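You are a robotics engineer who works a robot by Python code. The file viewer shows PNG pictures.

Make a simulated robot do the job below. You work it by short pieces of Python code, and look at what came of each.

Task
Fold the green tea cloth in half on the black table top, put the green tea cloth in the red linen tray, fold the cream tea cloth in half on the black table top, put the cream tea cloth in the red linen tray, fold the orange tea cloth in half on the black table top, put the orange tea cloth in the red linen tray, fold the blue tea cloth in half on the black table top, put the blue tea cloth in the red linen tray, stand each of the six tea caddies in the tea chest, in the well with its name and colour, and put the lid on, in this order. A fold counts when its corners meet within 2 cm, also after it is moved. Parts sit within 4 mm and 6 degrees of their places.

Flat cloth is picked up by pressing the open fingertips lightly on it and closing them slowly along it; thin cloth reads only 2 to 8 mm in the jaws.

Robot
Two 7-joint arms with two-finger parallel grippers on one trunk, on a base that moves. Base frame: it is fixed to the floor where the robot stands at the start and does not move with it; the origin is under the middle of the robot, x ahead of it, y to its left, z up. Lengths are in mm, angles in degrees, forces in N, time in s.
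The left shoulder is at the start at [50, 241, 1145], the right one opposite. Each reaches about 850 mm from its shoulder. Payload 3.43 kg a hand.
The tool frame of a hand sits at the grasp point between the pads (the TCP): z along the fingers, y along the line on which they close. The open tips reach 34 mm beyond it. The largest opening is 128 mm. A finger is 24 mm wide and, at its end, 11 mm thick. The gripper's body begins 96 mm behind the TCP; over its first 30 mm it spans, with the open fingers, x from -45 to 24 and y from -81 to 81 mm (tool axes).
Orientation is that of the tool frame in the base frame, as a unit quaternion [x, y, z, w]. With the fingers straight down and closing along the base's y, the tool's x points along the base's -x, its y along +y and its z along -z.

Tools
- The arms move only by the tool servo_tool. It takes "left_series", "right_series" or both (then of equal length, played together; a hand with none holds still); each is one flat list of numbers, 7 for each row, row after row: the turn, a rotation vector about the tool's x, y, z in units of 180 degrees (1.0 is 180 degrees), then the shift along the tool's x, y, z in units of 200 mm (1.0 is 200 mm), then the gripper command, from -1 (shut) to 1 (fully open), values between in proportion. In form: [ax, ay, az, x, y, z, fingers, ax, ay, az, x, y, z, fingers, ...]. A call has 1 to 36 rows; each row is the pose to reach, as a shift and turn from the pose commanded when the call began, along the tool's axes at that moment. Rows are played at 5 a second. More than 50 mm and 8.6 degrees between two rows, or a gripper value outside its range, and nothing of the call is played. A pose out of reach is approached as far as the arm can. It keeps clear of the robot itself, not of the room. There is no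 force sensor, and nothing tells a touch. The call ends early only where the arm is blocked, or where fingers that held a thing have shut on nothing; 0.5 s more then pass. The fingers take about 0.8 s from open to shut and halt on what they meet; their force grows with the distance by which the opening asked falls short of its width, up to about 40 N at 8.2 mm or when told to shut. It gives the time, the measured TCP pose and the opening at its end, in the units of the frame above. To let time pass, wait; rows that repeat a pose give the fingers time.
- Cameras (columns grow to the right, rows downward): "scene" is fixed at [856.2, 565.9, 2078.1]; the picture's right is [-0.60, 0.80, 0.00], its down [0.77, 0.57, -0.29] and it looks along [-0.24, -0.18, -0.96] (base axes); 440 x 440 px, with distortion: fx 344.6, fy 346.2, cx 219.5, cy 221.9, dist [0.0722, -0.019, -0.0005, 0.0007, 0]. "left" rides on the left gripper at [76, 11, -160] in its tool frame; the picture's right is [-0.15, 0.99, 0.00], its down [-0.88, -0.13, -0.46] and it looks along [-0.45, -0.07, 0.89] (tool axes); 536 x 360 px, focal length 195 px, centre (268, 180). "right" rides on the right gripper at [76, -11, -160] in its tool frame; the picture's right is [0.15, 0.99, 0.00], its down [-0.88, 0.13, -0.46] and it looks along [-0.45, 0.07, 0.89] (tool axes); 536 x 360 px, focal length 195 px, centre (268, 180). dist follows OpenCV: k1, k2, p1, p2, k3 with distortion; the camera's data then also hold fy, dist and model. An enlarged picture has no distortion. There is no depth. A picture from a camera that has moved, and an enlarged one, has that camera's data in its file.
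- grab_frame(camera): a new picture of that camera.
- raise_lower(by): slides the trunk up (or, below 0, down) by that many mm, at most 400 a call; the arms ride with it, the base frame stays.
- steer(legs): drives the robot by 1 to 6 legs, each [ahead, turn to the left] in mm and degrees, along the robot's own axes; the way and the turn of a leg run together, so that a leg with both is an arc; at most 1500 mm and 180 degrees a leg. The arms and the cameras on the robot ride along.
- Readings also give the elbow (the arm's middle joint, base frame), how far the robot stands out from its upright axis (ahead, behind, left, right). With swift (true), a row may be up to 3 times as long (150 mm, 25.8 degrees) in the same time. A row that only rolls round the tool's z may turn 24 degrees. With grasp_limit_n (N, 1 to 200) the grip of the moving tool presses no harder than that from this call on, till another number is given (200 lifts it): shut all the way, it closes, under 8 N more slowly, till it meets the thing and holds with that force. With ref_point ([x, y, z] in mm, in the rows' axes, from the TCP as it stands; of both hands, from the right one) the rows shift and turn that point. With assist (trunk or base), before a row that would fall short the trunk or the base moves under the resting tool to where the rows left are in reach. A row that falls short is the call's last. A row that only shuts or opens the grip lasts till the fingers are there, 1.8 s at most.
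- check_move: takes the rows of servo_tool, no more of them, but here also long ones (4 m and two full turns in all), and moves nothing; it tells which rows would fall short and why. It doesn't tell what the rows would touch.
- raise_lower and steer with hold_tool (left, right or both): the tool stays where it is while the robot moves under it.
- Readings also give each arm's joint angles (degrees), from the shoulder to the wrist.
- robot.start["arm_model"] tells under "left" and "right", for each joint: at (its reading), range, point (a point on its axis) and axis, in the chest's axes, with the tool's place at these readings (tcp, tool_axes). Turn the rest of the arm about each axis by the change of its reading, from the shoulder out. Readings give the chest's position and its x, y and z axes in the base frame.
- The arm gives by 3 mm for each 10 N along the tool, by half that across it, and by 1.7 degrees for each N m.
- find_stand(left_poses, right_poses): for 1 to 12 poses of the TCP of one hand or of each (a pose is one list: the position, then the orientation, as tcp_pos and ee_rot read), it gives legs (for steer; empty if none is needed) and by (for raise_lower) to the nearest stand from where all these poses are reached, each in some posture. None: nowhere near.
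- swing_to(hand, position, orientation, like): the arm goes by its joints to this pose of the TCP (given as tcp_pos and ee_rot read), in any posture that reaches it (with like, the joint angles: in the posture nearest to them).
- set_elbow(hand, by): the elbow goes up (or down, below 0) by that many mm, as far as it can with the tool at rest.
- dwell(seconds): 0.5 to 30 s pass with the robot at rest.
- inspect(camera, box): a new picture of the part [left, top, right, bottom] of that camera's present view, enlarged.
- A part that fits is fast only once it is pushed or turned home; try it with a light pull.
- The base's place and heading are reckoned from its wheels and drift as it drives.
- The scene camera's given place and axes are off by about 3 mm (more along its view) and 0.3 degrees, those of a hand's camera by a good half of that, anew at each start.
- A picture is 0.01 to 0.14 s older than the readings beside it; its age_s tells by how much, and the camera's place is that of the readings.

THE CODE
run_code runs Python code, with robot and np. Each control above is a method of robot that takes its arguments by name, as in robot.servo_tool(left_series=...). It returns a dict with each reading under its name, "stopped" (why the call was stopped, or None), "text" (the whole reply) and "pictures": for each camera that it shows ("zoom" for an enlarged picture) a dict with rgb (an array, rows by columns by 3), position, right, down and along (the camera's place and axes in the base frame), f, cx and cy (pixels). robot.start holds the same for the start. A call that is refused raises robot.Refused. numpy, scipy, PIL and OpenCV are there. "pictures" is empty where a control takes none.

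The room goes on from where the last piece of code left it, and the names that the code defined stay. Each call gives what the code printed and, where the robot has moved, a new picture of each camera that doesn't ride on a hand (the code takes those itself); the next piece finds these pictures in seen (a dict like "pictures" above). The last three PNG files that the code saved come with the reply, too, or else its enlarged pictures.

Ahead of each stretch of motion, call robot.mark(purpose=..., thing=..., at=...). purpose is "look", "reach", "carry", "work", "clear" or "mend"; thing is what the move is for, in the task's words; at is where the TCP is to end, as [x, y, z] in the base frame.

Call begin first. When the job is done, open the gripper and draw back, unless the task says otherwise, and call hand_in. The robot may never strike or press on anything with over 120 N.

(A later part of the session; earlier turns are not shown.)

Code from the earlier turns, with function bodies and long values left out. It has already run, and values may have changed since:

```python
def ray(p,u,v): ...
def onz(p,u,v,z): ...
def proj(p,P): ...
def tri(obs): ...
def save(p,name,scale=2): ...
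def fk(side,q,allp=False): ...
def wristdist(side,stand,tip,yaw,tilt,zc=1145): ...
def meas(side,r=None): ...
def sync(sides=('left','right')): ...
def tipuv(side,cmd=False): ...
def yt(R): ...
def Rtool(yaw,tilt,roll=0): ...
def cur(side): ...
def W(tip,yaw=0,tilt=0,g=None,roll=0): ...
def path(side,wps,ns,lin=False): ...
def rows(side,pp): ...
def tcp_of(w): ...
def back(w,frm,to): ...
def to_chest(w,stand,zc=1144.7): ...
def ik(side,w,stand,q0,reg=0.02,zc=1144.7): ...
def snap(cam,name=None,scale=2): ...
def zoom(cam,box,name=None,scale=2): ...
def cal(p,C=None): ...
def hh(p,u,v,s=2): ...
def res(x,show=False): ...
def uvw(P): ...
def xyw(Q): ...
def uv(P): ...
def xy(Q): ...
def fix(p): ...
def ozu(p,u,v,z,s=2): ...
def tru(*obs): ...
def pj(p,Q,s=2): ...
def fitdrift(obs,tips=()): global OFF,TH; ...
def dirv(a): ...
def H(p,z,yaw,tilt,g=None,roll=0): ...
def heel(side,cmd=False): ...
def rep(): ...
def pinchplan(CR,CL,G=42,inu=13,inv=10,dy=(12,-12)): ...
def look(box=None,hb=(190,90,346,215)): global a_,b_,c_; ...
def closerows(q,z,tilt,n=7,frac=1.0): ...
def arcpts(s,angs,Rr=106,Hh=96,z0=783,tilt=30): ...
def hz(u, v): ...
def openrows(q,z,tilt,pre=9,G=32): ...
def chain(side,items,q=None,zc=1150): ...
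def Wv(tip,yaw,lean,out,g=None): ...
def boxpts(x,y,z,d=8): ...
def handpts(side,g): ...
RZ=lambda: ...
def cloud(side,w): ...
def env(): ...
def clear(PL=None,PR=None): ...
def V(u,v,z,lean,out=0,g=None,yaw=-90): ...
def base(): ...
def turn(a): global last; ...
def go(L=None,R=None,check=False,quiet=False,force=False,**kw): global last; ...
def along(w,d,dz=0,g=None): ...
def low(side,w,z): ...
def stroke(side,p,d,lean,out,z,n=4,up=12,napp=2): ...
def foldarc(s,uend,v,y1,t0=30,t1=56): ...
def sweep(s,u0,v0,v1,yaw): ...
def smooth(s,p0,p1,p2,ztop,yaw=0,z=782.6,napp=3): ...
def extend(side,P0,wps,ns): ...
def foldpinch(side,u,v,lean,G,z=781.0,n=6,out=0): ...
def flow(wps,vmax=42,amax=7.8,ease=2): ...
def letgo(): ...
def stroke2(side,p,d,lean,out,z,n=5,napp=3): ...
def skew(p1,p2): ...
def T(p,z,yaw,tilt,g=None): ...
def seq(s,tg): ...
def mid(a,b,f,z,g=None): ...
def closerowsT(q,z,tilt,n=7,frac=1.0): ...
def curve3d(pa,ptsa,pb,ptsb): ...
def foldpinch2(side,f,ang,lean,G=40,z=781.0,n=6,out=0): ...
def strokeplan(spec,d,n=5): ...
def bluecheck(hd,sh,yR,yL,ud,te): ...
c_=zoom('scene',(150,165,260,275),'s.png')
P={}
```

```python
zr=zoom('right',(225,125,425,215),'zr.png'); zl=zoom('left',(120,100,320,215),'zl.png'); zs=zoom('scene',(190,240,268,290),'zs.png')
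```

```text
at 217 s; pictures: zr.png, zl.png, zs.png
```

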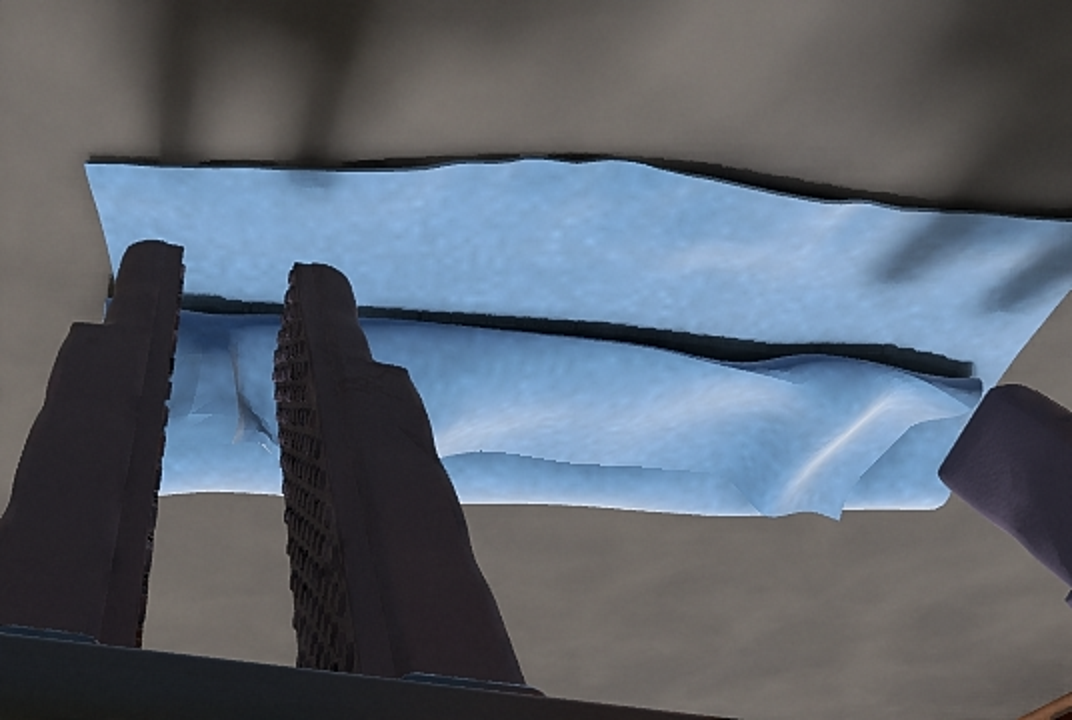

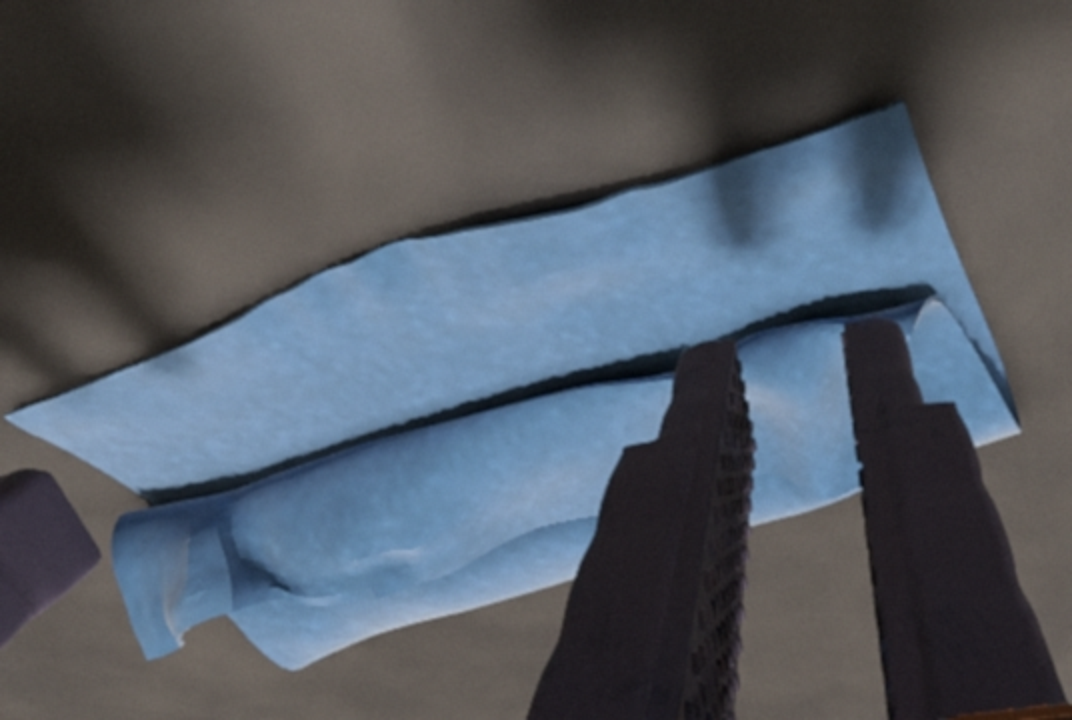

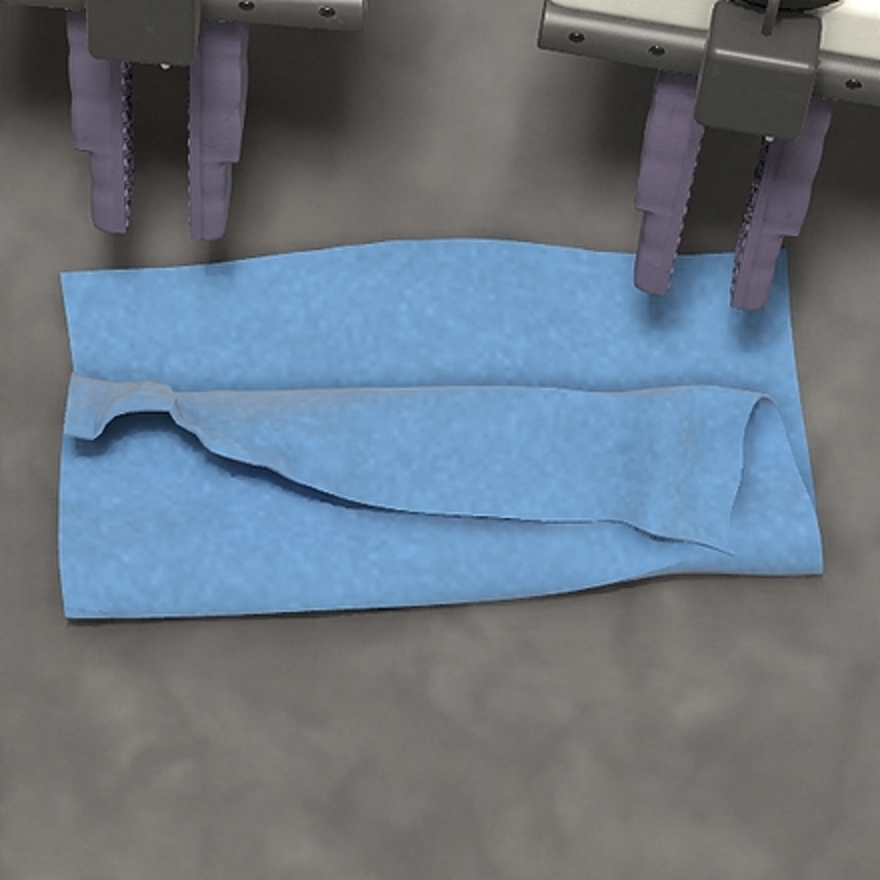

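```python
edge=[(64,435),(92,440),(112,418),(140,411),(172,413),(210,452),(268,468),(320,493),(380,508),(470,516),(560,521),(622,520),(665,537),(705,544),(733,553)]
print('edge, right cam'); curve3d(zr,[(240,425),(275,450),(445,458),(480,452),(560,462),(640,467),(720,473),(745,495),(770,517),(810,512),(840,520)],zs,edge)
print('edge, left cam'); curve3d(zl,[(148,660),(183,642),(225,617),(290,595),(335,600),(420,581),(480,558),(540,528),(595,518)],zs,edge)
fold=[(65,618),(200,616),(350,609),(480,600),(570,591),(640,578),(700,573),(822,574)]
print('fold'); curve3d(zr,[(165,495),(270,493),(470,504),(600,510),(740,516),(860,510),(940,508)],zs,fold)
print('crease R',tru((zr,104,300),(zs,73,373)),'L',tru((zl,932,298),(zs,765,396)))
print('near R',tru((zr,85,163),(zs,60,272),(zl,6,417)),'L',tru((zl,903,101),(zs,787,252)))
print('fold L',tru((zl,1020,430),(zs,822,574)),'R',tru((zl,292,669),(zs,65,618)))
print('tip R',tru((zl,148,660),(zs,64,435)),'tip L',tru((zr,840,520),(zs,733,553)))
```

```text
edge, right cam
(240, 425) [793.2  43.1 812.4] 0.1
(275, 450) [800.7  55.2 811.9] 0.0
(445, 458) [804.9 107.5 797.8] 0.1
(480, 452) [803.8 118.9 793.4] 0.3
(560, 462) [800.9 142.8 793.2] 0.0
(640, 467) [797.1 167.5 791.6] 0.3
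(720, 473) [792.1 190.5 791.7] 0.0
(745, 495) [794.1 199.  796.4] 0.0
(770, 517) [796.2 207.6 800.9] 0.1
(810, 512) [795.3 221.9 796.3] 0.0
(840, 520) [795.3 230.  797.5] 1.5
edge, left cam
(148, 660) [806.7   7.9 823.5] 0.0
(183, 642) [797.1  24.2 825.6] 0.0
(225, 617) [792.7  37.3 821.9] 0.1
(290, 595) [798.4  50.5 812.4] 0.2
(335, 600) [801.4  62.5 813.6] 0.2
(420, 581) [804.2  84.8 807.9] 0.1
(480, 558) [805.3 101.  801. ] 0.2
(540, 528) [803.6 118.9 793.5] 0.2
(595, 518) [801.8 135.8 793.6] 0.0
fold
(165, 495) [857.   34.8 792.1] 0.1
(270, 493) [849.1  67.6 788.8] 0.1
(470, 504) [832.9 129.5 789.4] 0.2
(600, 510) [821.6 168.3 790.3] 0.0
(740, 516) [807.7 207.9 792.6] 0.1
(860, 510) [798.4 245.6 787.6] 0.2
(940, 508) [792.2 262.8 787.8] 4.5
crease R (array([780.2,   1.7, 791.2]), [0.033346679644729475, 0.03334667964471801]) L (array([740. , 233.6, 786.7]), [2.4974843048703432, 2.4974843048704876])
near R (array([745.8, -10.6, 782.9]), [0.5942816532658826, 0.8782164605006512, 0.5266943164316986]) L (array([688.6, 230.5, 782.2]), [0.2720294525066267, 0.27202945250655963])
fold L (array([794.8, 260.8, 784.1]), [0.7961732902579222, 0.7961732902578754]) R (array([860.9,  17.1, 795.7]), [0.7416584585942627, 0.7416584585943252])
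tip R (array([806.9,   7.3, 823.3]), [0.3023265917339047, 0.30232659173393023]) tip L (array([795.3, 230. , 797.5]), [1.456174818543731, 1.4561748185437111])
at 217 s; pictures: none, as the robot has not moved
```

```python
e1=dirv(13.3); e2=dirv(103.3)
pR=np.array([812.,52.]); pL=np.array([802.5,211.5])
wR=[H(pR-e1*45,846,10,10,0),H(pR-e1*1,834,13,3,0),H(pR,797,13,3,0)]
wL=[H(pL-e1*50,838,10,10,0),H(pL-e1*2,818,13,3,0),H(pL,792,13,3,0)]
sR=[H(pR-e1*d,z,13,t,0) for d,z,t in [(6,797,3),(14,798,3),(27,799,3),(42,798,4),(57,796,6),(70,794,8)]]
sL=[H(pL-e1*d,z,13,t,0) for d,z,t in [(9,793,3),(21,798,3),(38,801,3),(59,800,4),(81,797,6),(100,794,8)]]
P={'right':np.vstack([path('right',wR,[3,2,3]),sR]),'left':np.vstack([path('left',wL,[3,2,3]),sL])}
clear(P['left'],P['right'])
robot.mark(purpose='mend',thing='blue tea cloth',at=tcp_of(P['right'][-1]))
go(L=P['left'],R=P['right']); look((175,220,275,320),hb=(130,20,406,205))
```

```text
min hand-hand, left-room, right-room, lowest z: [ 24.9 170.  215.5 792. ] rows [ 3  7 13  7]
left heel [704.9 188.4 793.8] cmd [705.2 188.5 794. ] ytr [13.1  7.9 -0.2] grip 0.0 q [74, 23, -87, 100, 67, -89, 90]
right heel [744.   35.6 793.8] cmd [743.9  35.9 794. ] ytr [12.8  7.9 -0.2] grip 0.0 q [102, 21, -122, 95, -88, 58, -121]
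base [261.7 128.5] -0.2 chest z 1150.5 t 219.8 stopped None
at 220 s; pictures: scene, rl.png, s.png
```

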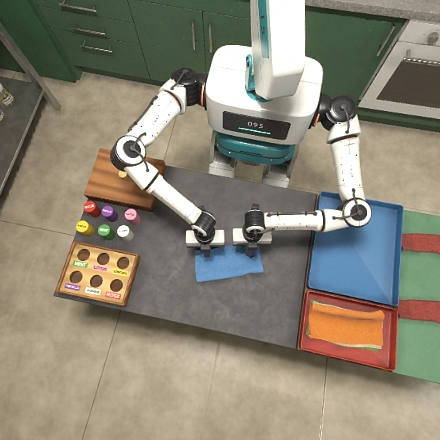

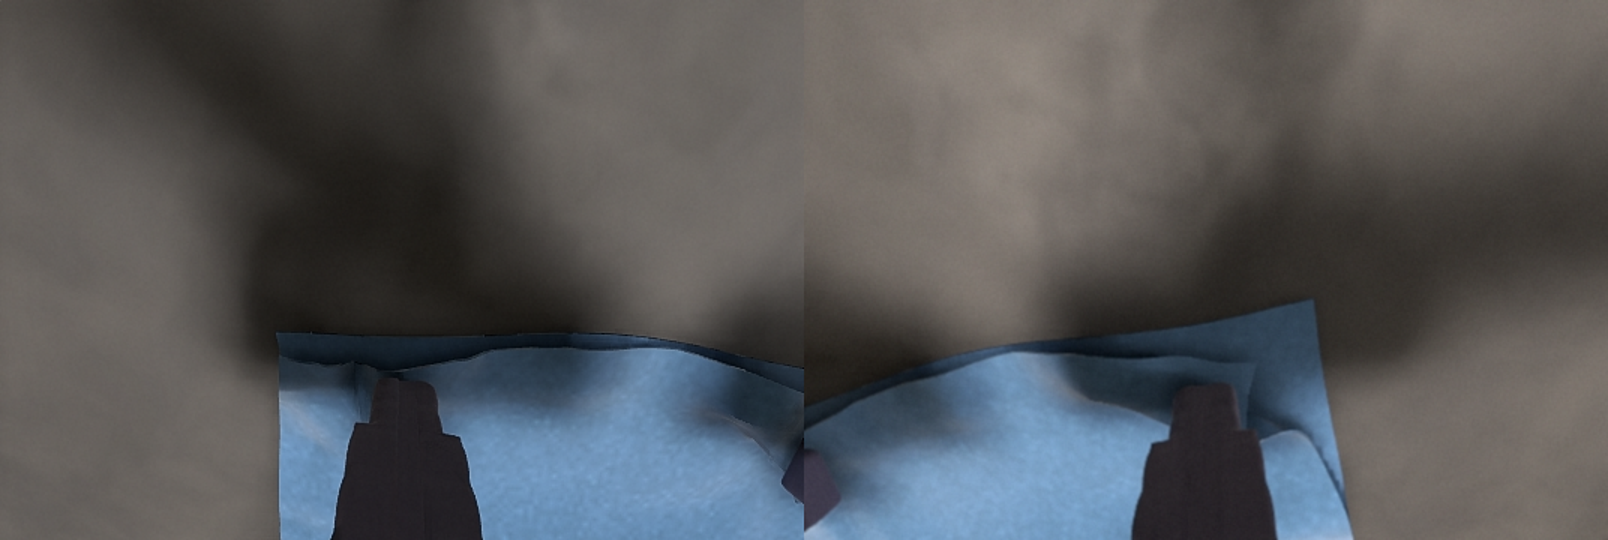

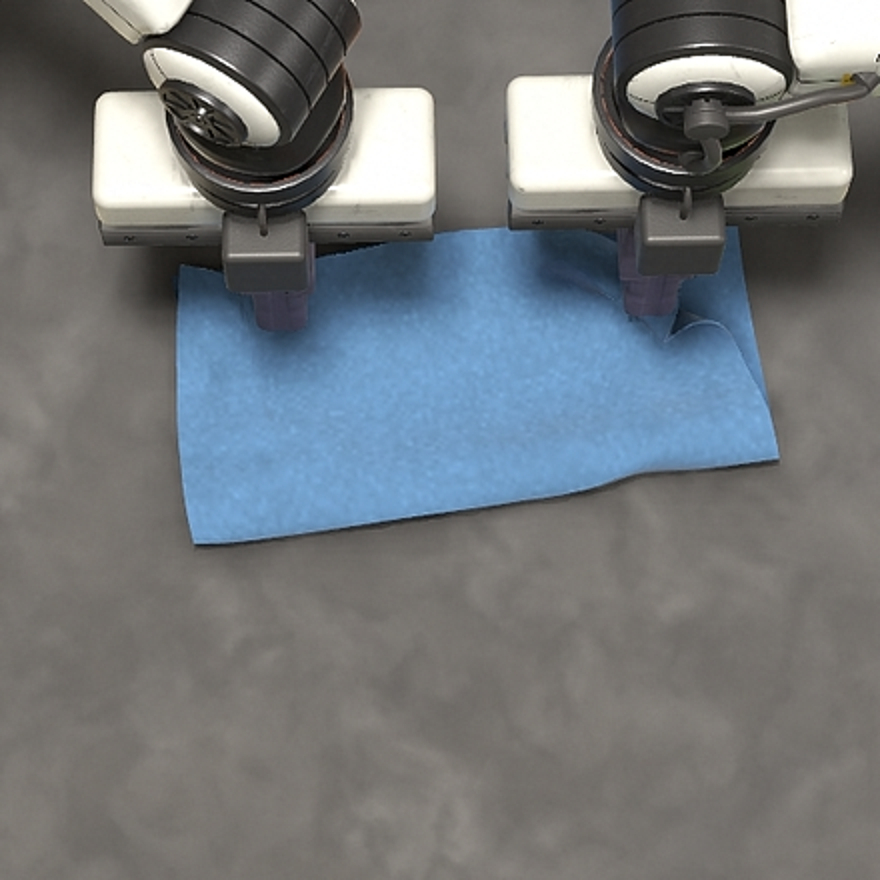

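```python
zr=zoom('right',(355,125,495,219),'zr.png'); zl=zoom('left',(205,112,345,206),'zl.png'); zs=zoom('scene',(232,240,268,276),'zs.png')
for p in [(195,544),(400,518),(600,486),(660,471),(779,460)]: print('fold',p,ozu(c_,*p,788))
print('B corners',ozu(*hz(276,332),784),ozu(*hz(1312,299),784),'T R',tru(hz(279,354),(c_,178,265)))
```

```text
fold (195, 544) [862.4  23.  788. ]
fold (400, 518) [834.1 105.8 788. ]
fold (600, 486) [803.7 186.4 788. ]
fold (660, 471) [792.2 210.3 788. ]
fold (779, 460) [777.4 259.1 788. ]
B corners [748.  -12.6 784. ] [674.6 224.6 784. ] T R (array([748.3,  -9.1, 799.1]), [0.6597468386380616, 0.6597468386380452])
at 220 s; pictures: zr.png, zl.png, zs.png
```

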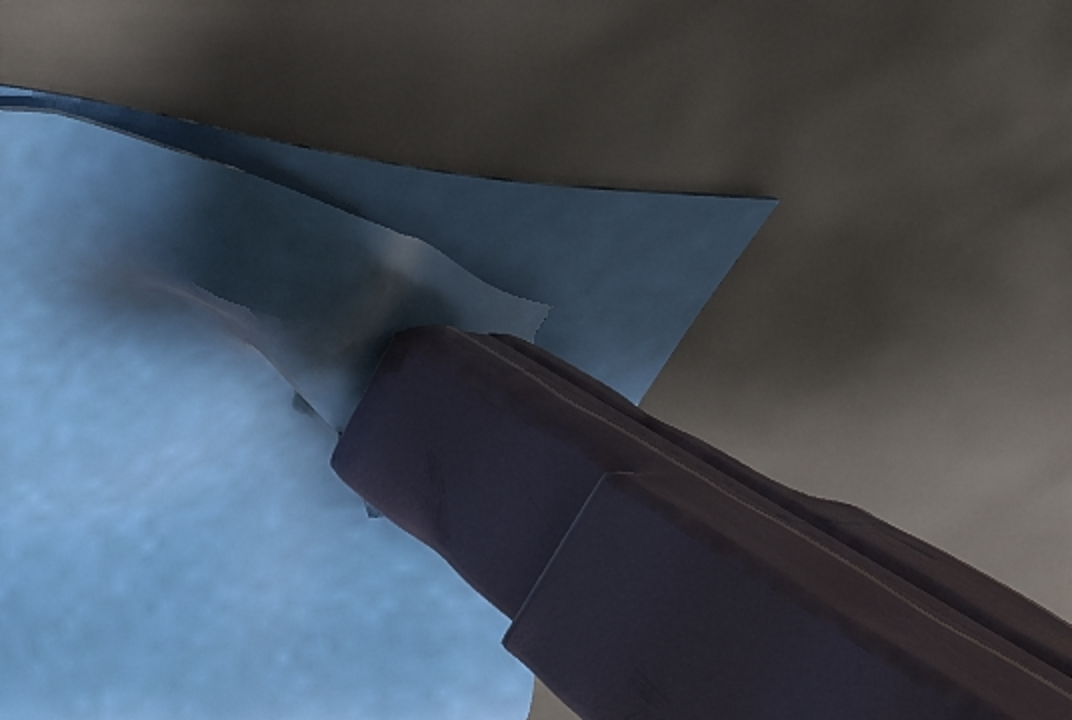

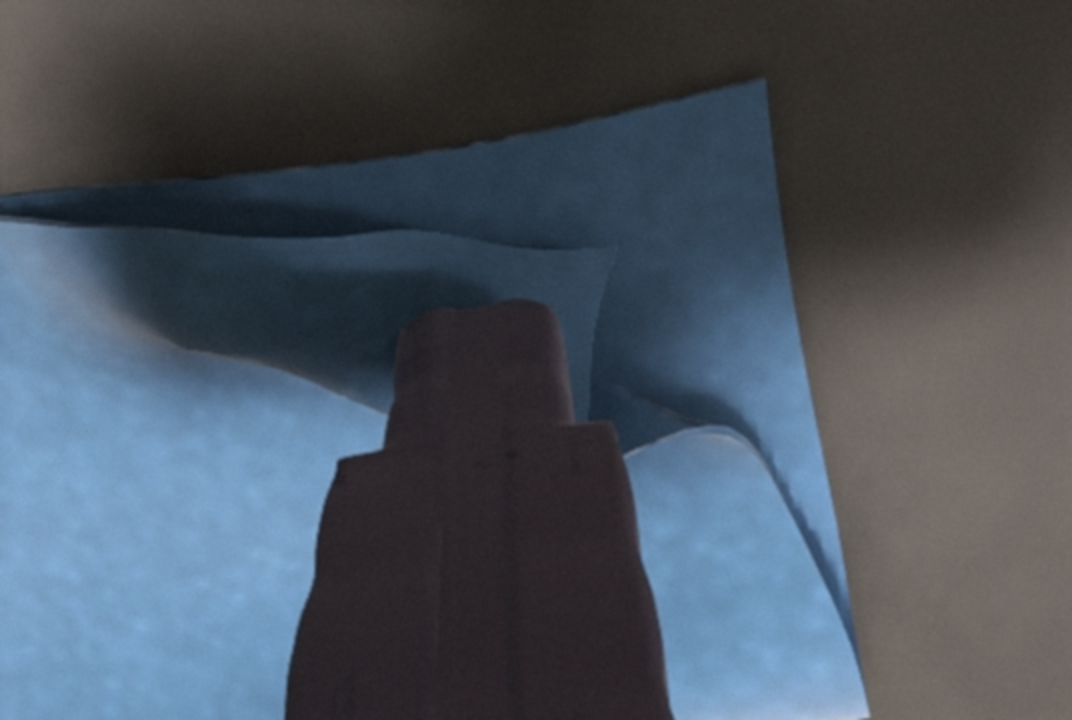

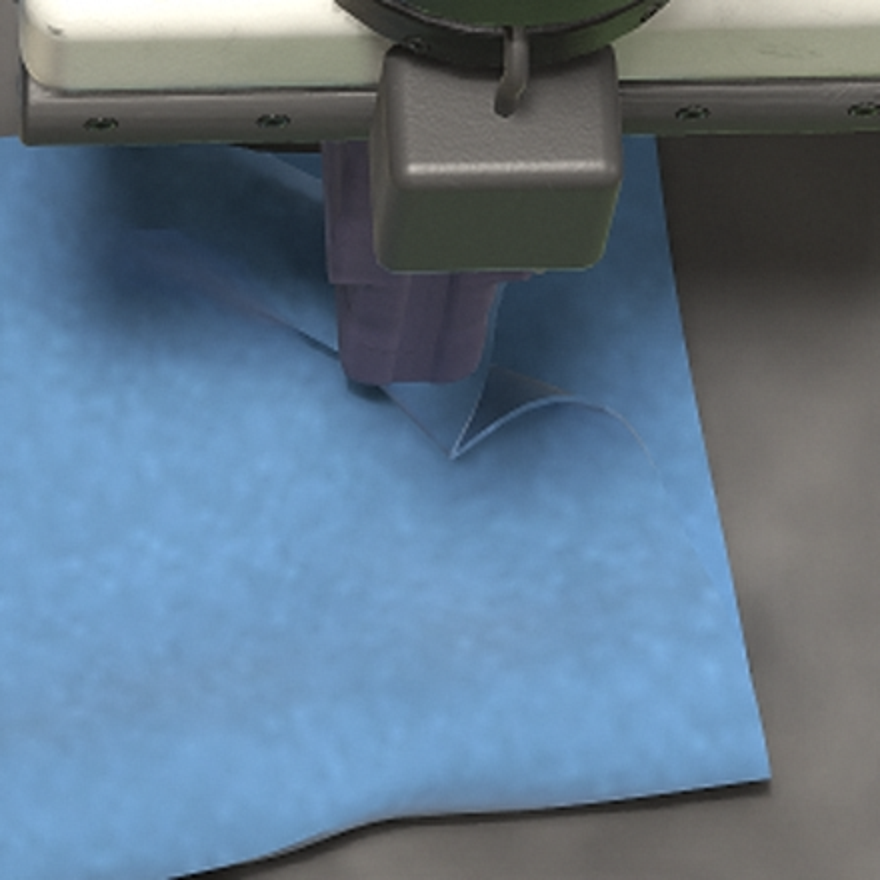

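```python
print('T L',tru((zl,615,246),(zr,551,306)),'B L',tru((zl,766,79),(zr,779,200)))
print('hem',tru((zl,410,230),(zr,410,236)))
print('ridge end',[ozu(zs,455,457,z) for z in (795,802,810)],'valley',tru((zl,712,428),(zs,575,402)))
for p in [(0,222),(150,228),(290,238),(540,247)]: print(ozu(zl,*p,789))
zl2=zoom('left',(60,125,180,205),'zl.png'); zr2=zoom('right',(210,125,290,179),'zr.png')
```

```text
T L (array([699.9, 208.8, 782.4]), [0.13114958392767886, 0.13114958392775333]) B L (array([675.3, 225.7, 781.2]), [0.052960111610434575, 0.05296011161023911])
hem (array([698.4, 180.1, 784.1]), [0.2325807060762044, 0.23258070607634593])
ridge end [array([738.5, 202.2, 795. ]), array([740. , 201.9, 802. ]), array([741.8, 201.6, 810. ])] valley (array([724.3, 222.3, 789.9]), [3.2250937040845216, 3.2250937040845087])
[699.3 125.8 789. ]
[698.7 145.6 789. ]
[698.8 164.1 789. ]
[697.7 197.7 789. ]
at 220 s; pictures: zl.png, zr.png
```

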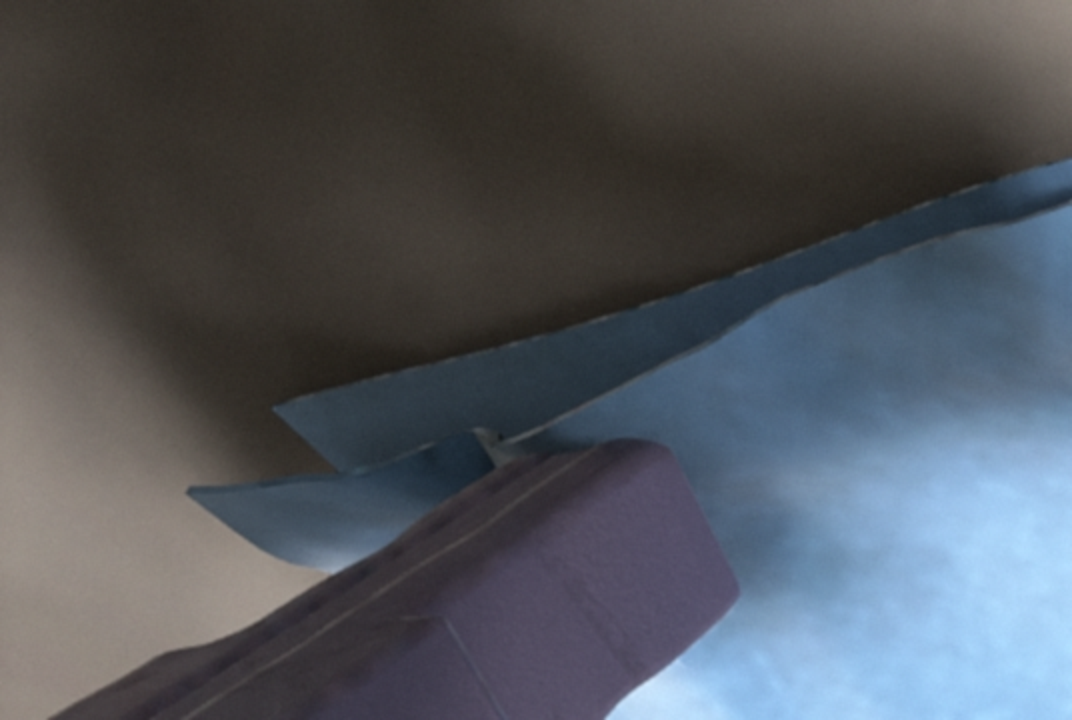

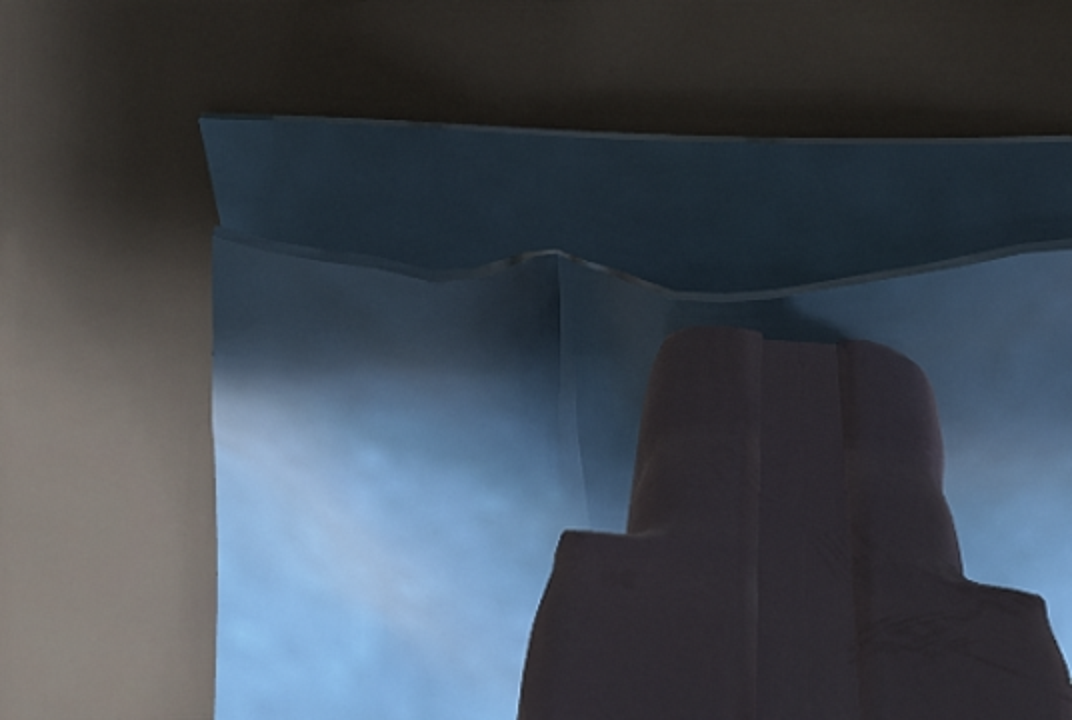

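```python
P={}
for s,p0,p1,z in (('right',(754,22),(747.5,19),782.6),('left',(708,197),(679,209),782.3)):
    p0=np.array(p0,float); a=path(s,[H(p0,791,13,12,0),H(p0,z,13,12,0)],[1,2])
    P[s]=np.vstack([a,[H(p0+(np.array(p1)-p0)*k/7,z,13,12,0) for k in range(1,8)]])
clear(P['left'],P['right'])
robot.mark(purpose='work',thing='blue tea cloth',at=tcp_of(P['left'][-1]))
go(L=P['left'],R=P['right']); look((175,220,275,320),hb=(190,100,346,205))
```

```text
min hand-hand, left-room, right-room, lowest z: [ 48.9 173.  195.5 782.2] rows [2 9 9 2]
left heel [678.9 208.5 782.7] cmd [679.  209.  782.3] ytr [13.  11.9 -0.1] grip 0.0 q [72, 28, -90, 111, 61, -90, 97]
right heel [747.7  18.8 783.2] cmd [747.5  19.  782.6] ytr [12.8 11.7 -0.2] grip 0.0 q [102, 24, -125, 99, -95, 54, -116]
base [261.7 128.5] -0.2 chest z 1150.5 t 222.3 stopped None
at 222 s; pictures: scene, rl.png, s.png
```

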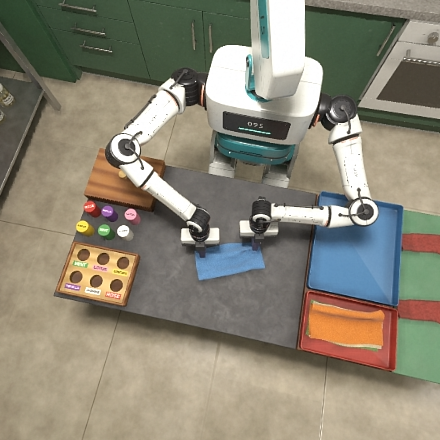

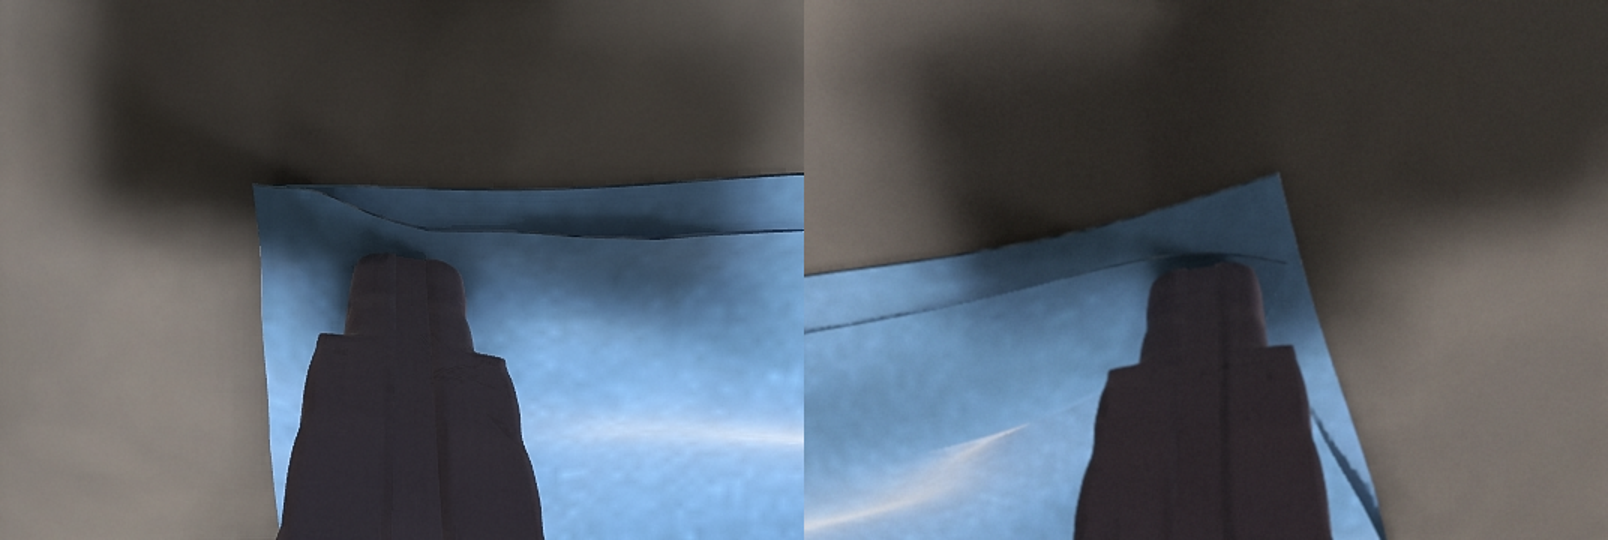

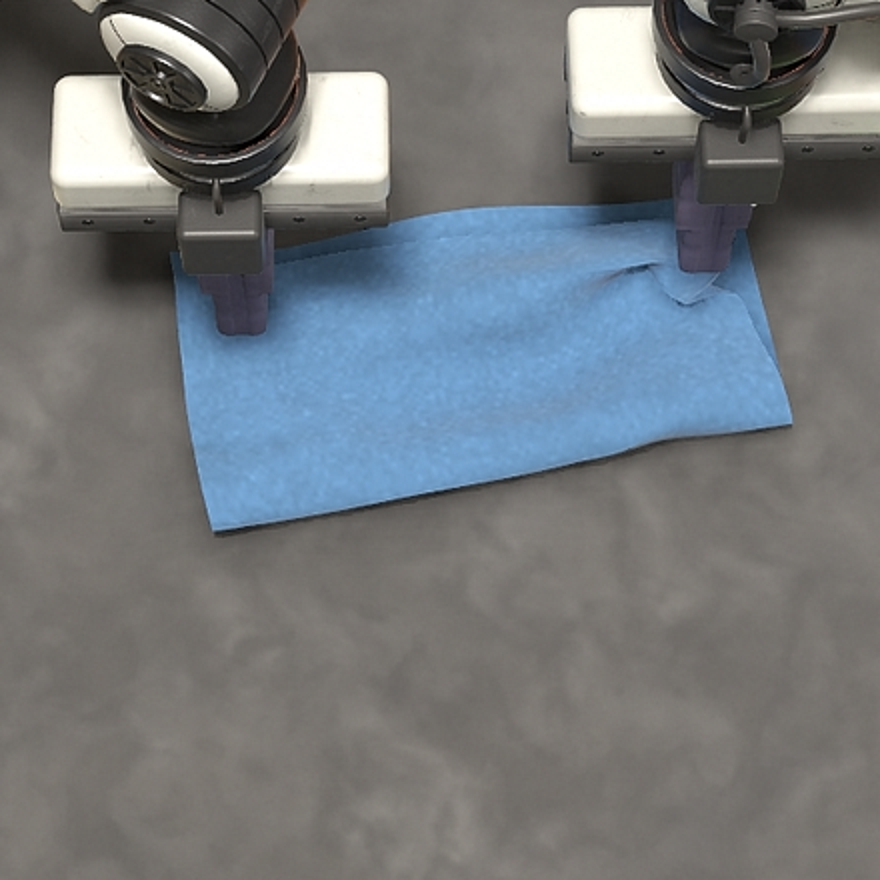

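```python
zr=zoom('right',(375,105,515,199),'zr.png'); zl=zoom('left',(225,115,325,182),'zl.png'); zs=zoom('scene',(236,236,268,272),'zs.png')
print('B L',ozu(*hz(1279,172),782),'T L',ozu(*hz(1288,263),784),'R',ozu(*hz(253,184),790),ozu(c_,171,252,790))
for p in [(215,533),(400,497),(600,457),(660,440),(792,424)]: print('fold',p,ozu(c_,*p,787))
```

```text
B L [657.6 222.5 782. ] T L [675.9 226.5 784. ] R [739.8 -14.7 790. ] [741.4 -15.1 790. ]
fold (215, 533) [856.   30.1 787. ]
fold (400, 497) [825.2 104.  787. ]
fold (600, 457) [791.3 184.2 787. ]
fold (660, 440) [779. 208. 787.]
fold (792, 424) [760.8 262.1 787. ]
at 222 s; pictures: zr.png, zl.png, zs.png
```

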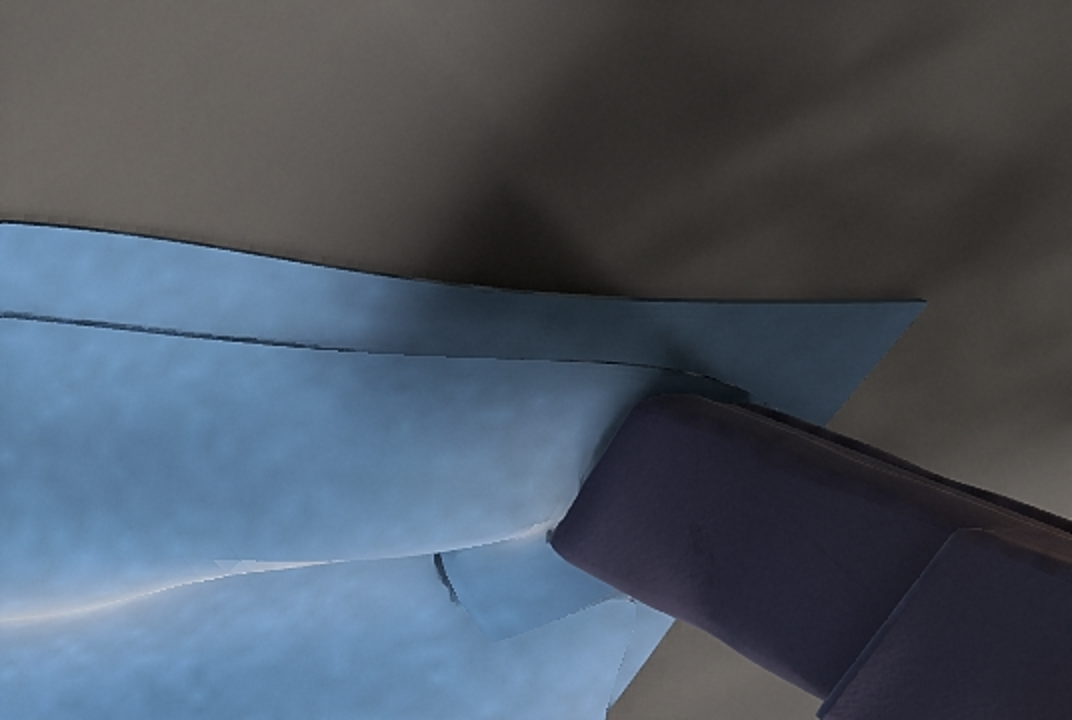

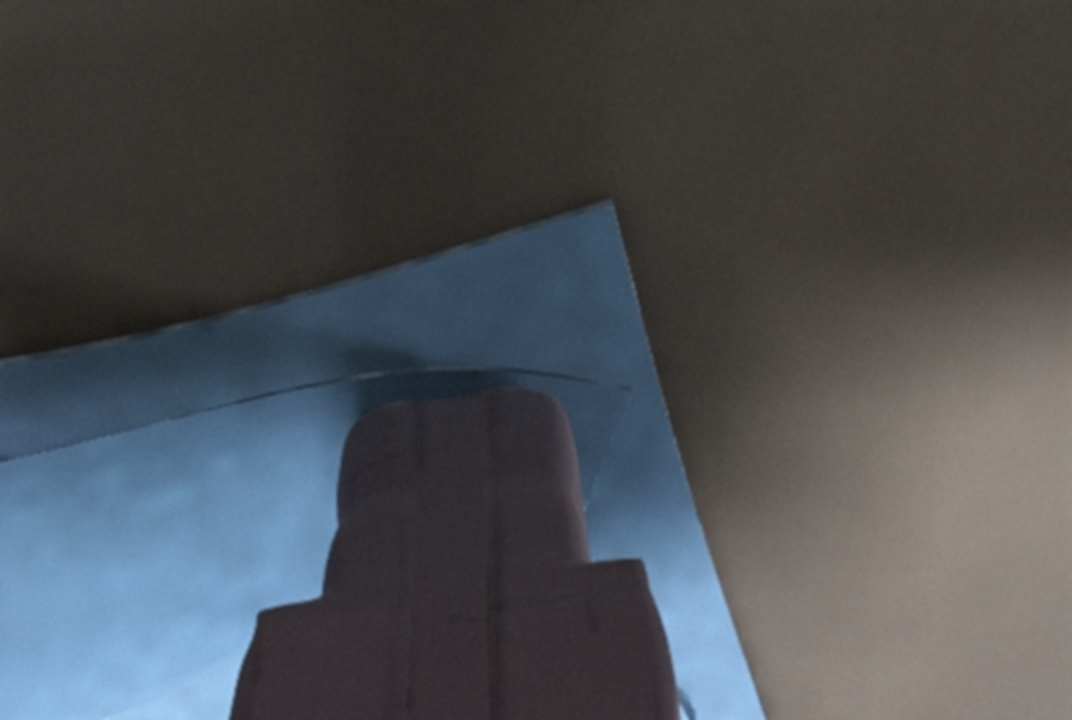

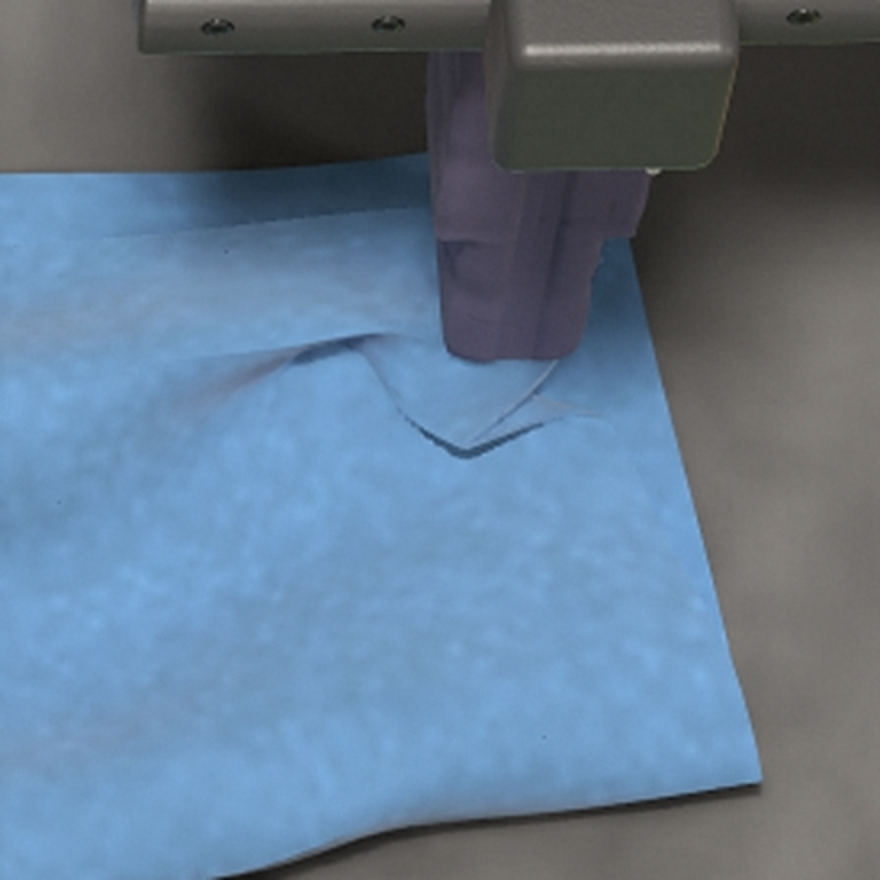

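```python
p0=np.array([685.,211.]); p1=np.array([671.,208.5])
a=path('left',[H((682,210),789,13,20,0),H(p0,788,13,26,0),H(p0,782.6,13,26,0)],[1,1,2])
P=np.vstack([a,[H(p0+(p1-p0)*k/5,782.6,13,26,0) for k in range(1,6)]]); clear(P,None)
robot.mark(purpose='work',thing='blue tea cloth',at=tcp_of(P[-1]))
go(L=P); zr=zoom('right',(375,105,515,199),'zr.png'); zl=zoom('left',(225,115,325,182),'zl.png'); zs=zoom('scene',(236,236,268,272),'zs.png')
```

```text
min hand-hand, left-room, right-room, lowest z: [ 68.9 175.5 195.5 782.4] rows [0 3 0 3]
left heel [671.4 208.1 783.1] cmd [671.  208.5 782.6] ytr [13.2 26.1 -0.1] grip 0.0 q [72, 25, -97, 121, 44, -95, 110]
right heel [747.6  19.  783. ] cmd [747.5  19.  782.6] ytr [12.8 11.8 -0.2] grip 0.0 q [102, 24, -125, 99, -95, 54, -116]
base [261.7 128.5] -0.2 chest z 1150.3 t 224.4 stopped None
at 224 s; pictures: scene, zr.png, zl.png, zs.png
```

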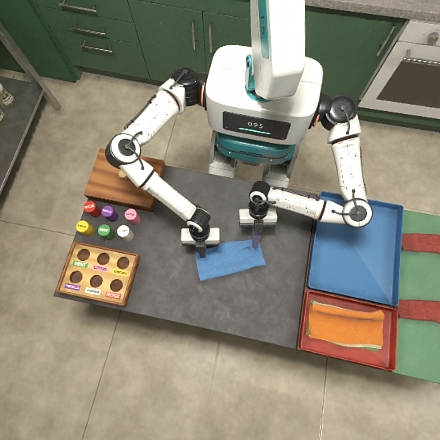

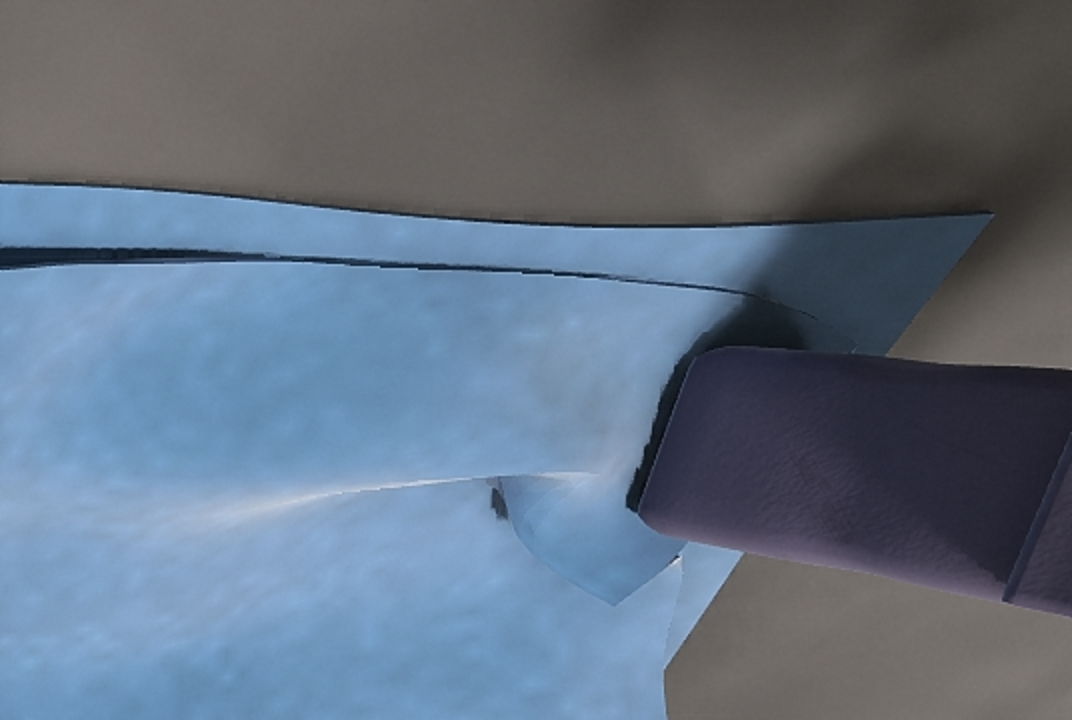

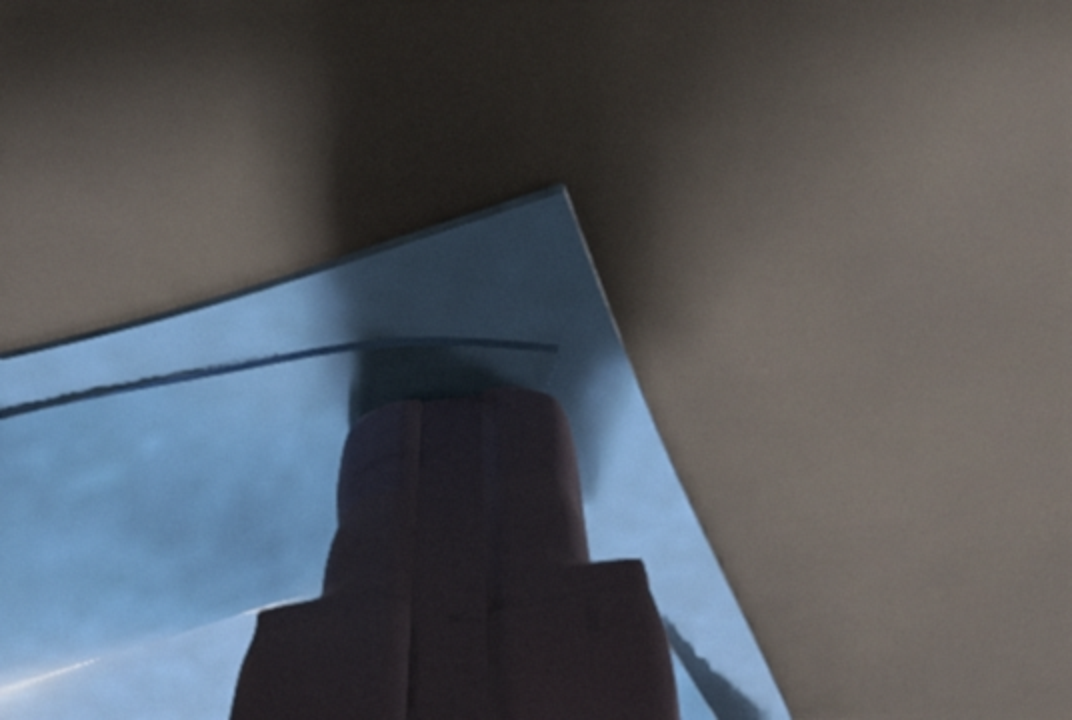

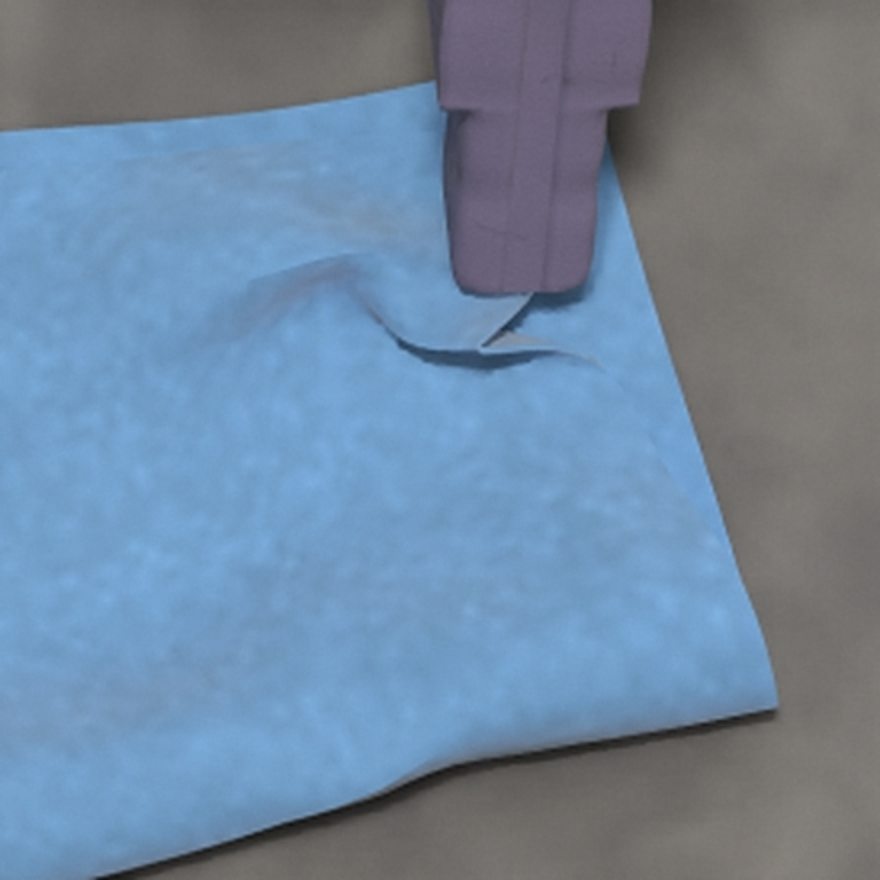

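```python
print('B L',tru((zl,564,184),(zr,994,213)),'T L',ozu(zl,557,345,785))
print('pleat tip',tru((zs,483,349),(zr,615,604)))
zs=zoom('scene',(248,242,262,256),'zs.png'); zr2=zoom('right',(425,155,475,189),'zr.png'); c_=zoom('scene',(185,225,275,295),'s.png')
```

```text
B L (array([647.2, 216.9, 781. ]), [0.2692422740924565, 0.2692422740927042]) T L [662.2 217.8 785. ]
pleat tip (array([704.1, 208.4, 797.6]), [0.7980022264770987, 0.7980022264769627])
at 224 s; pictures: zs.png, zr.png, s.png
```

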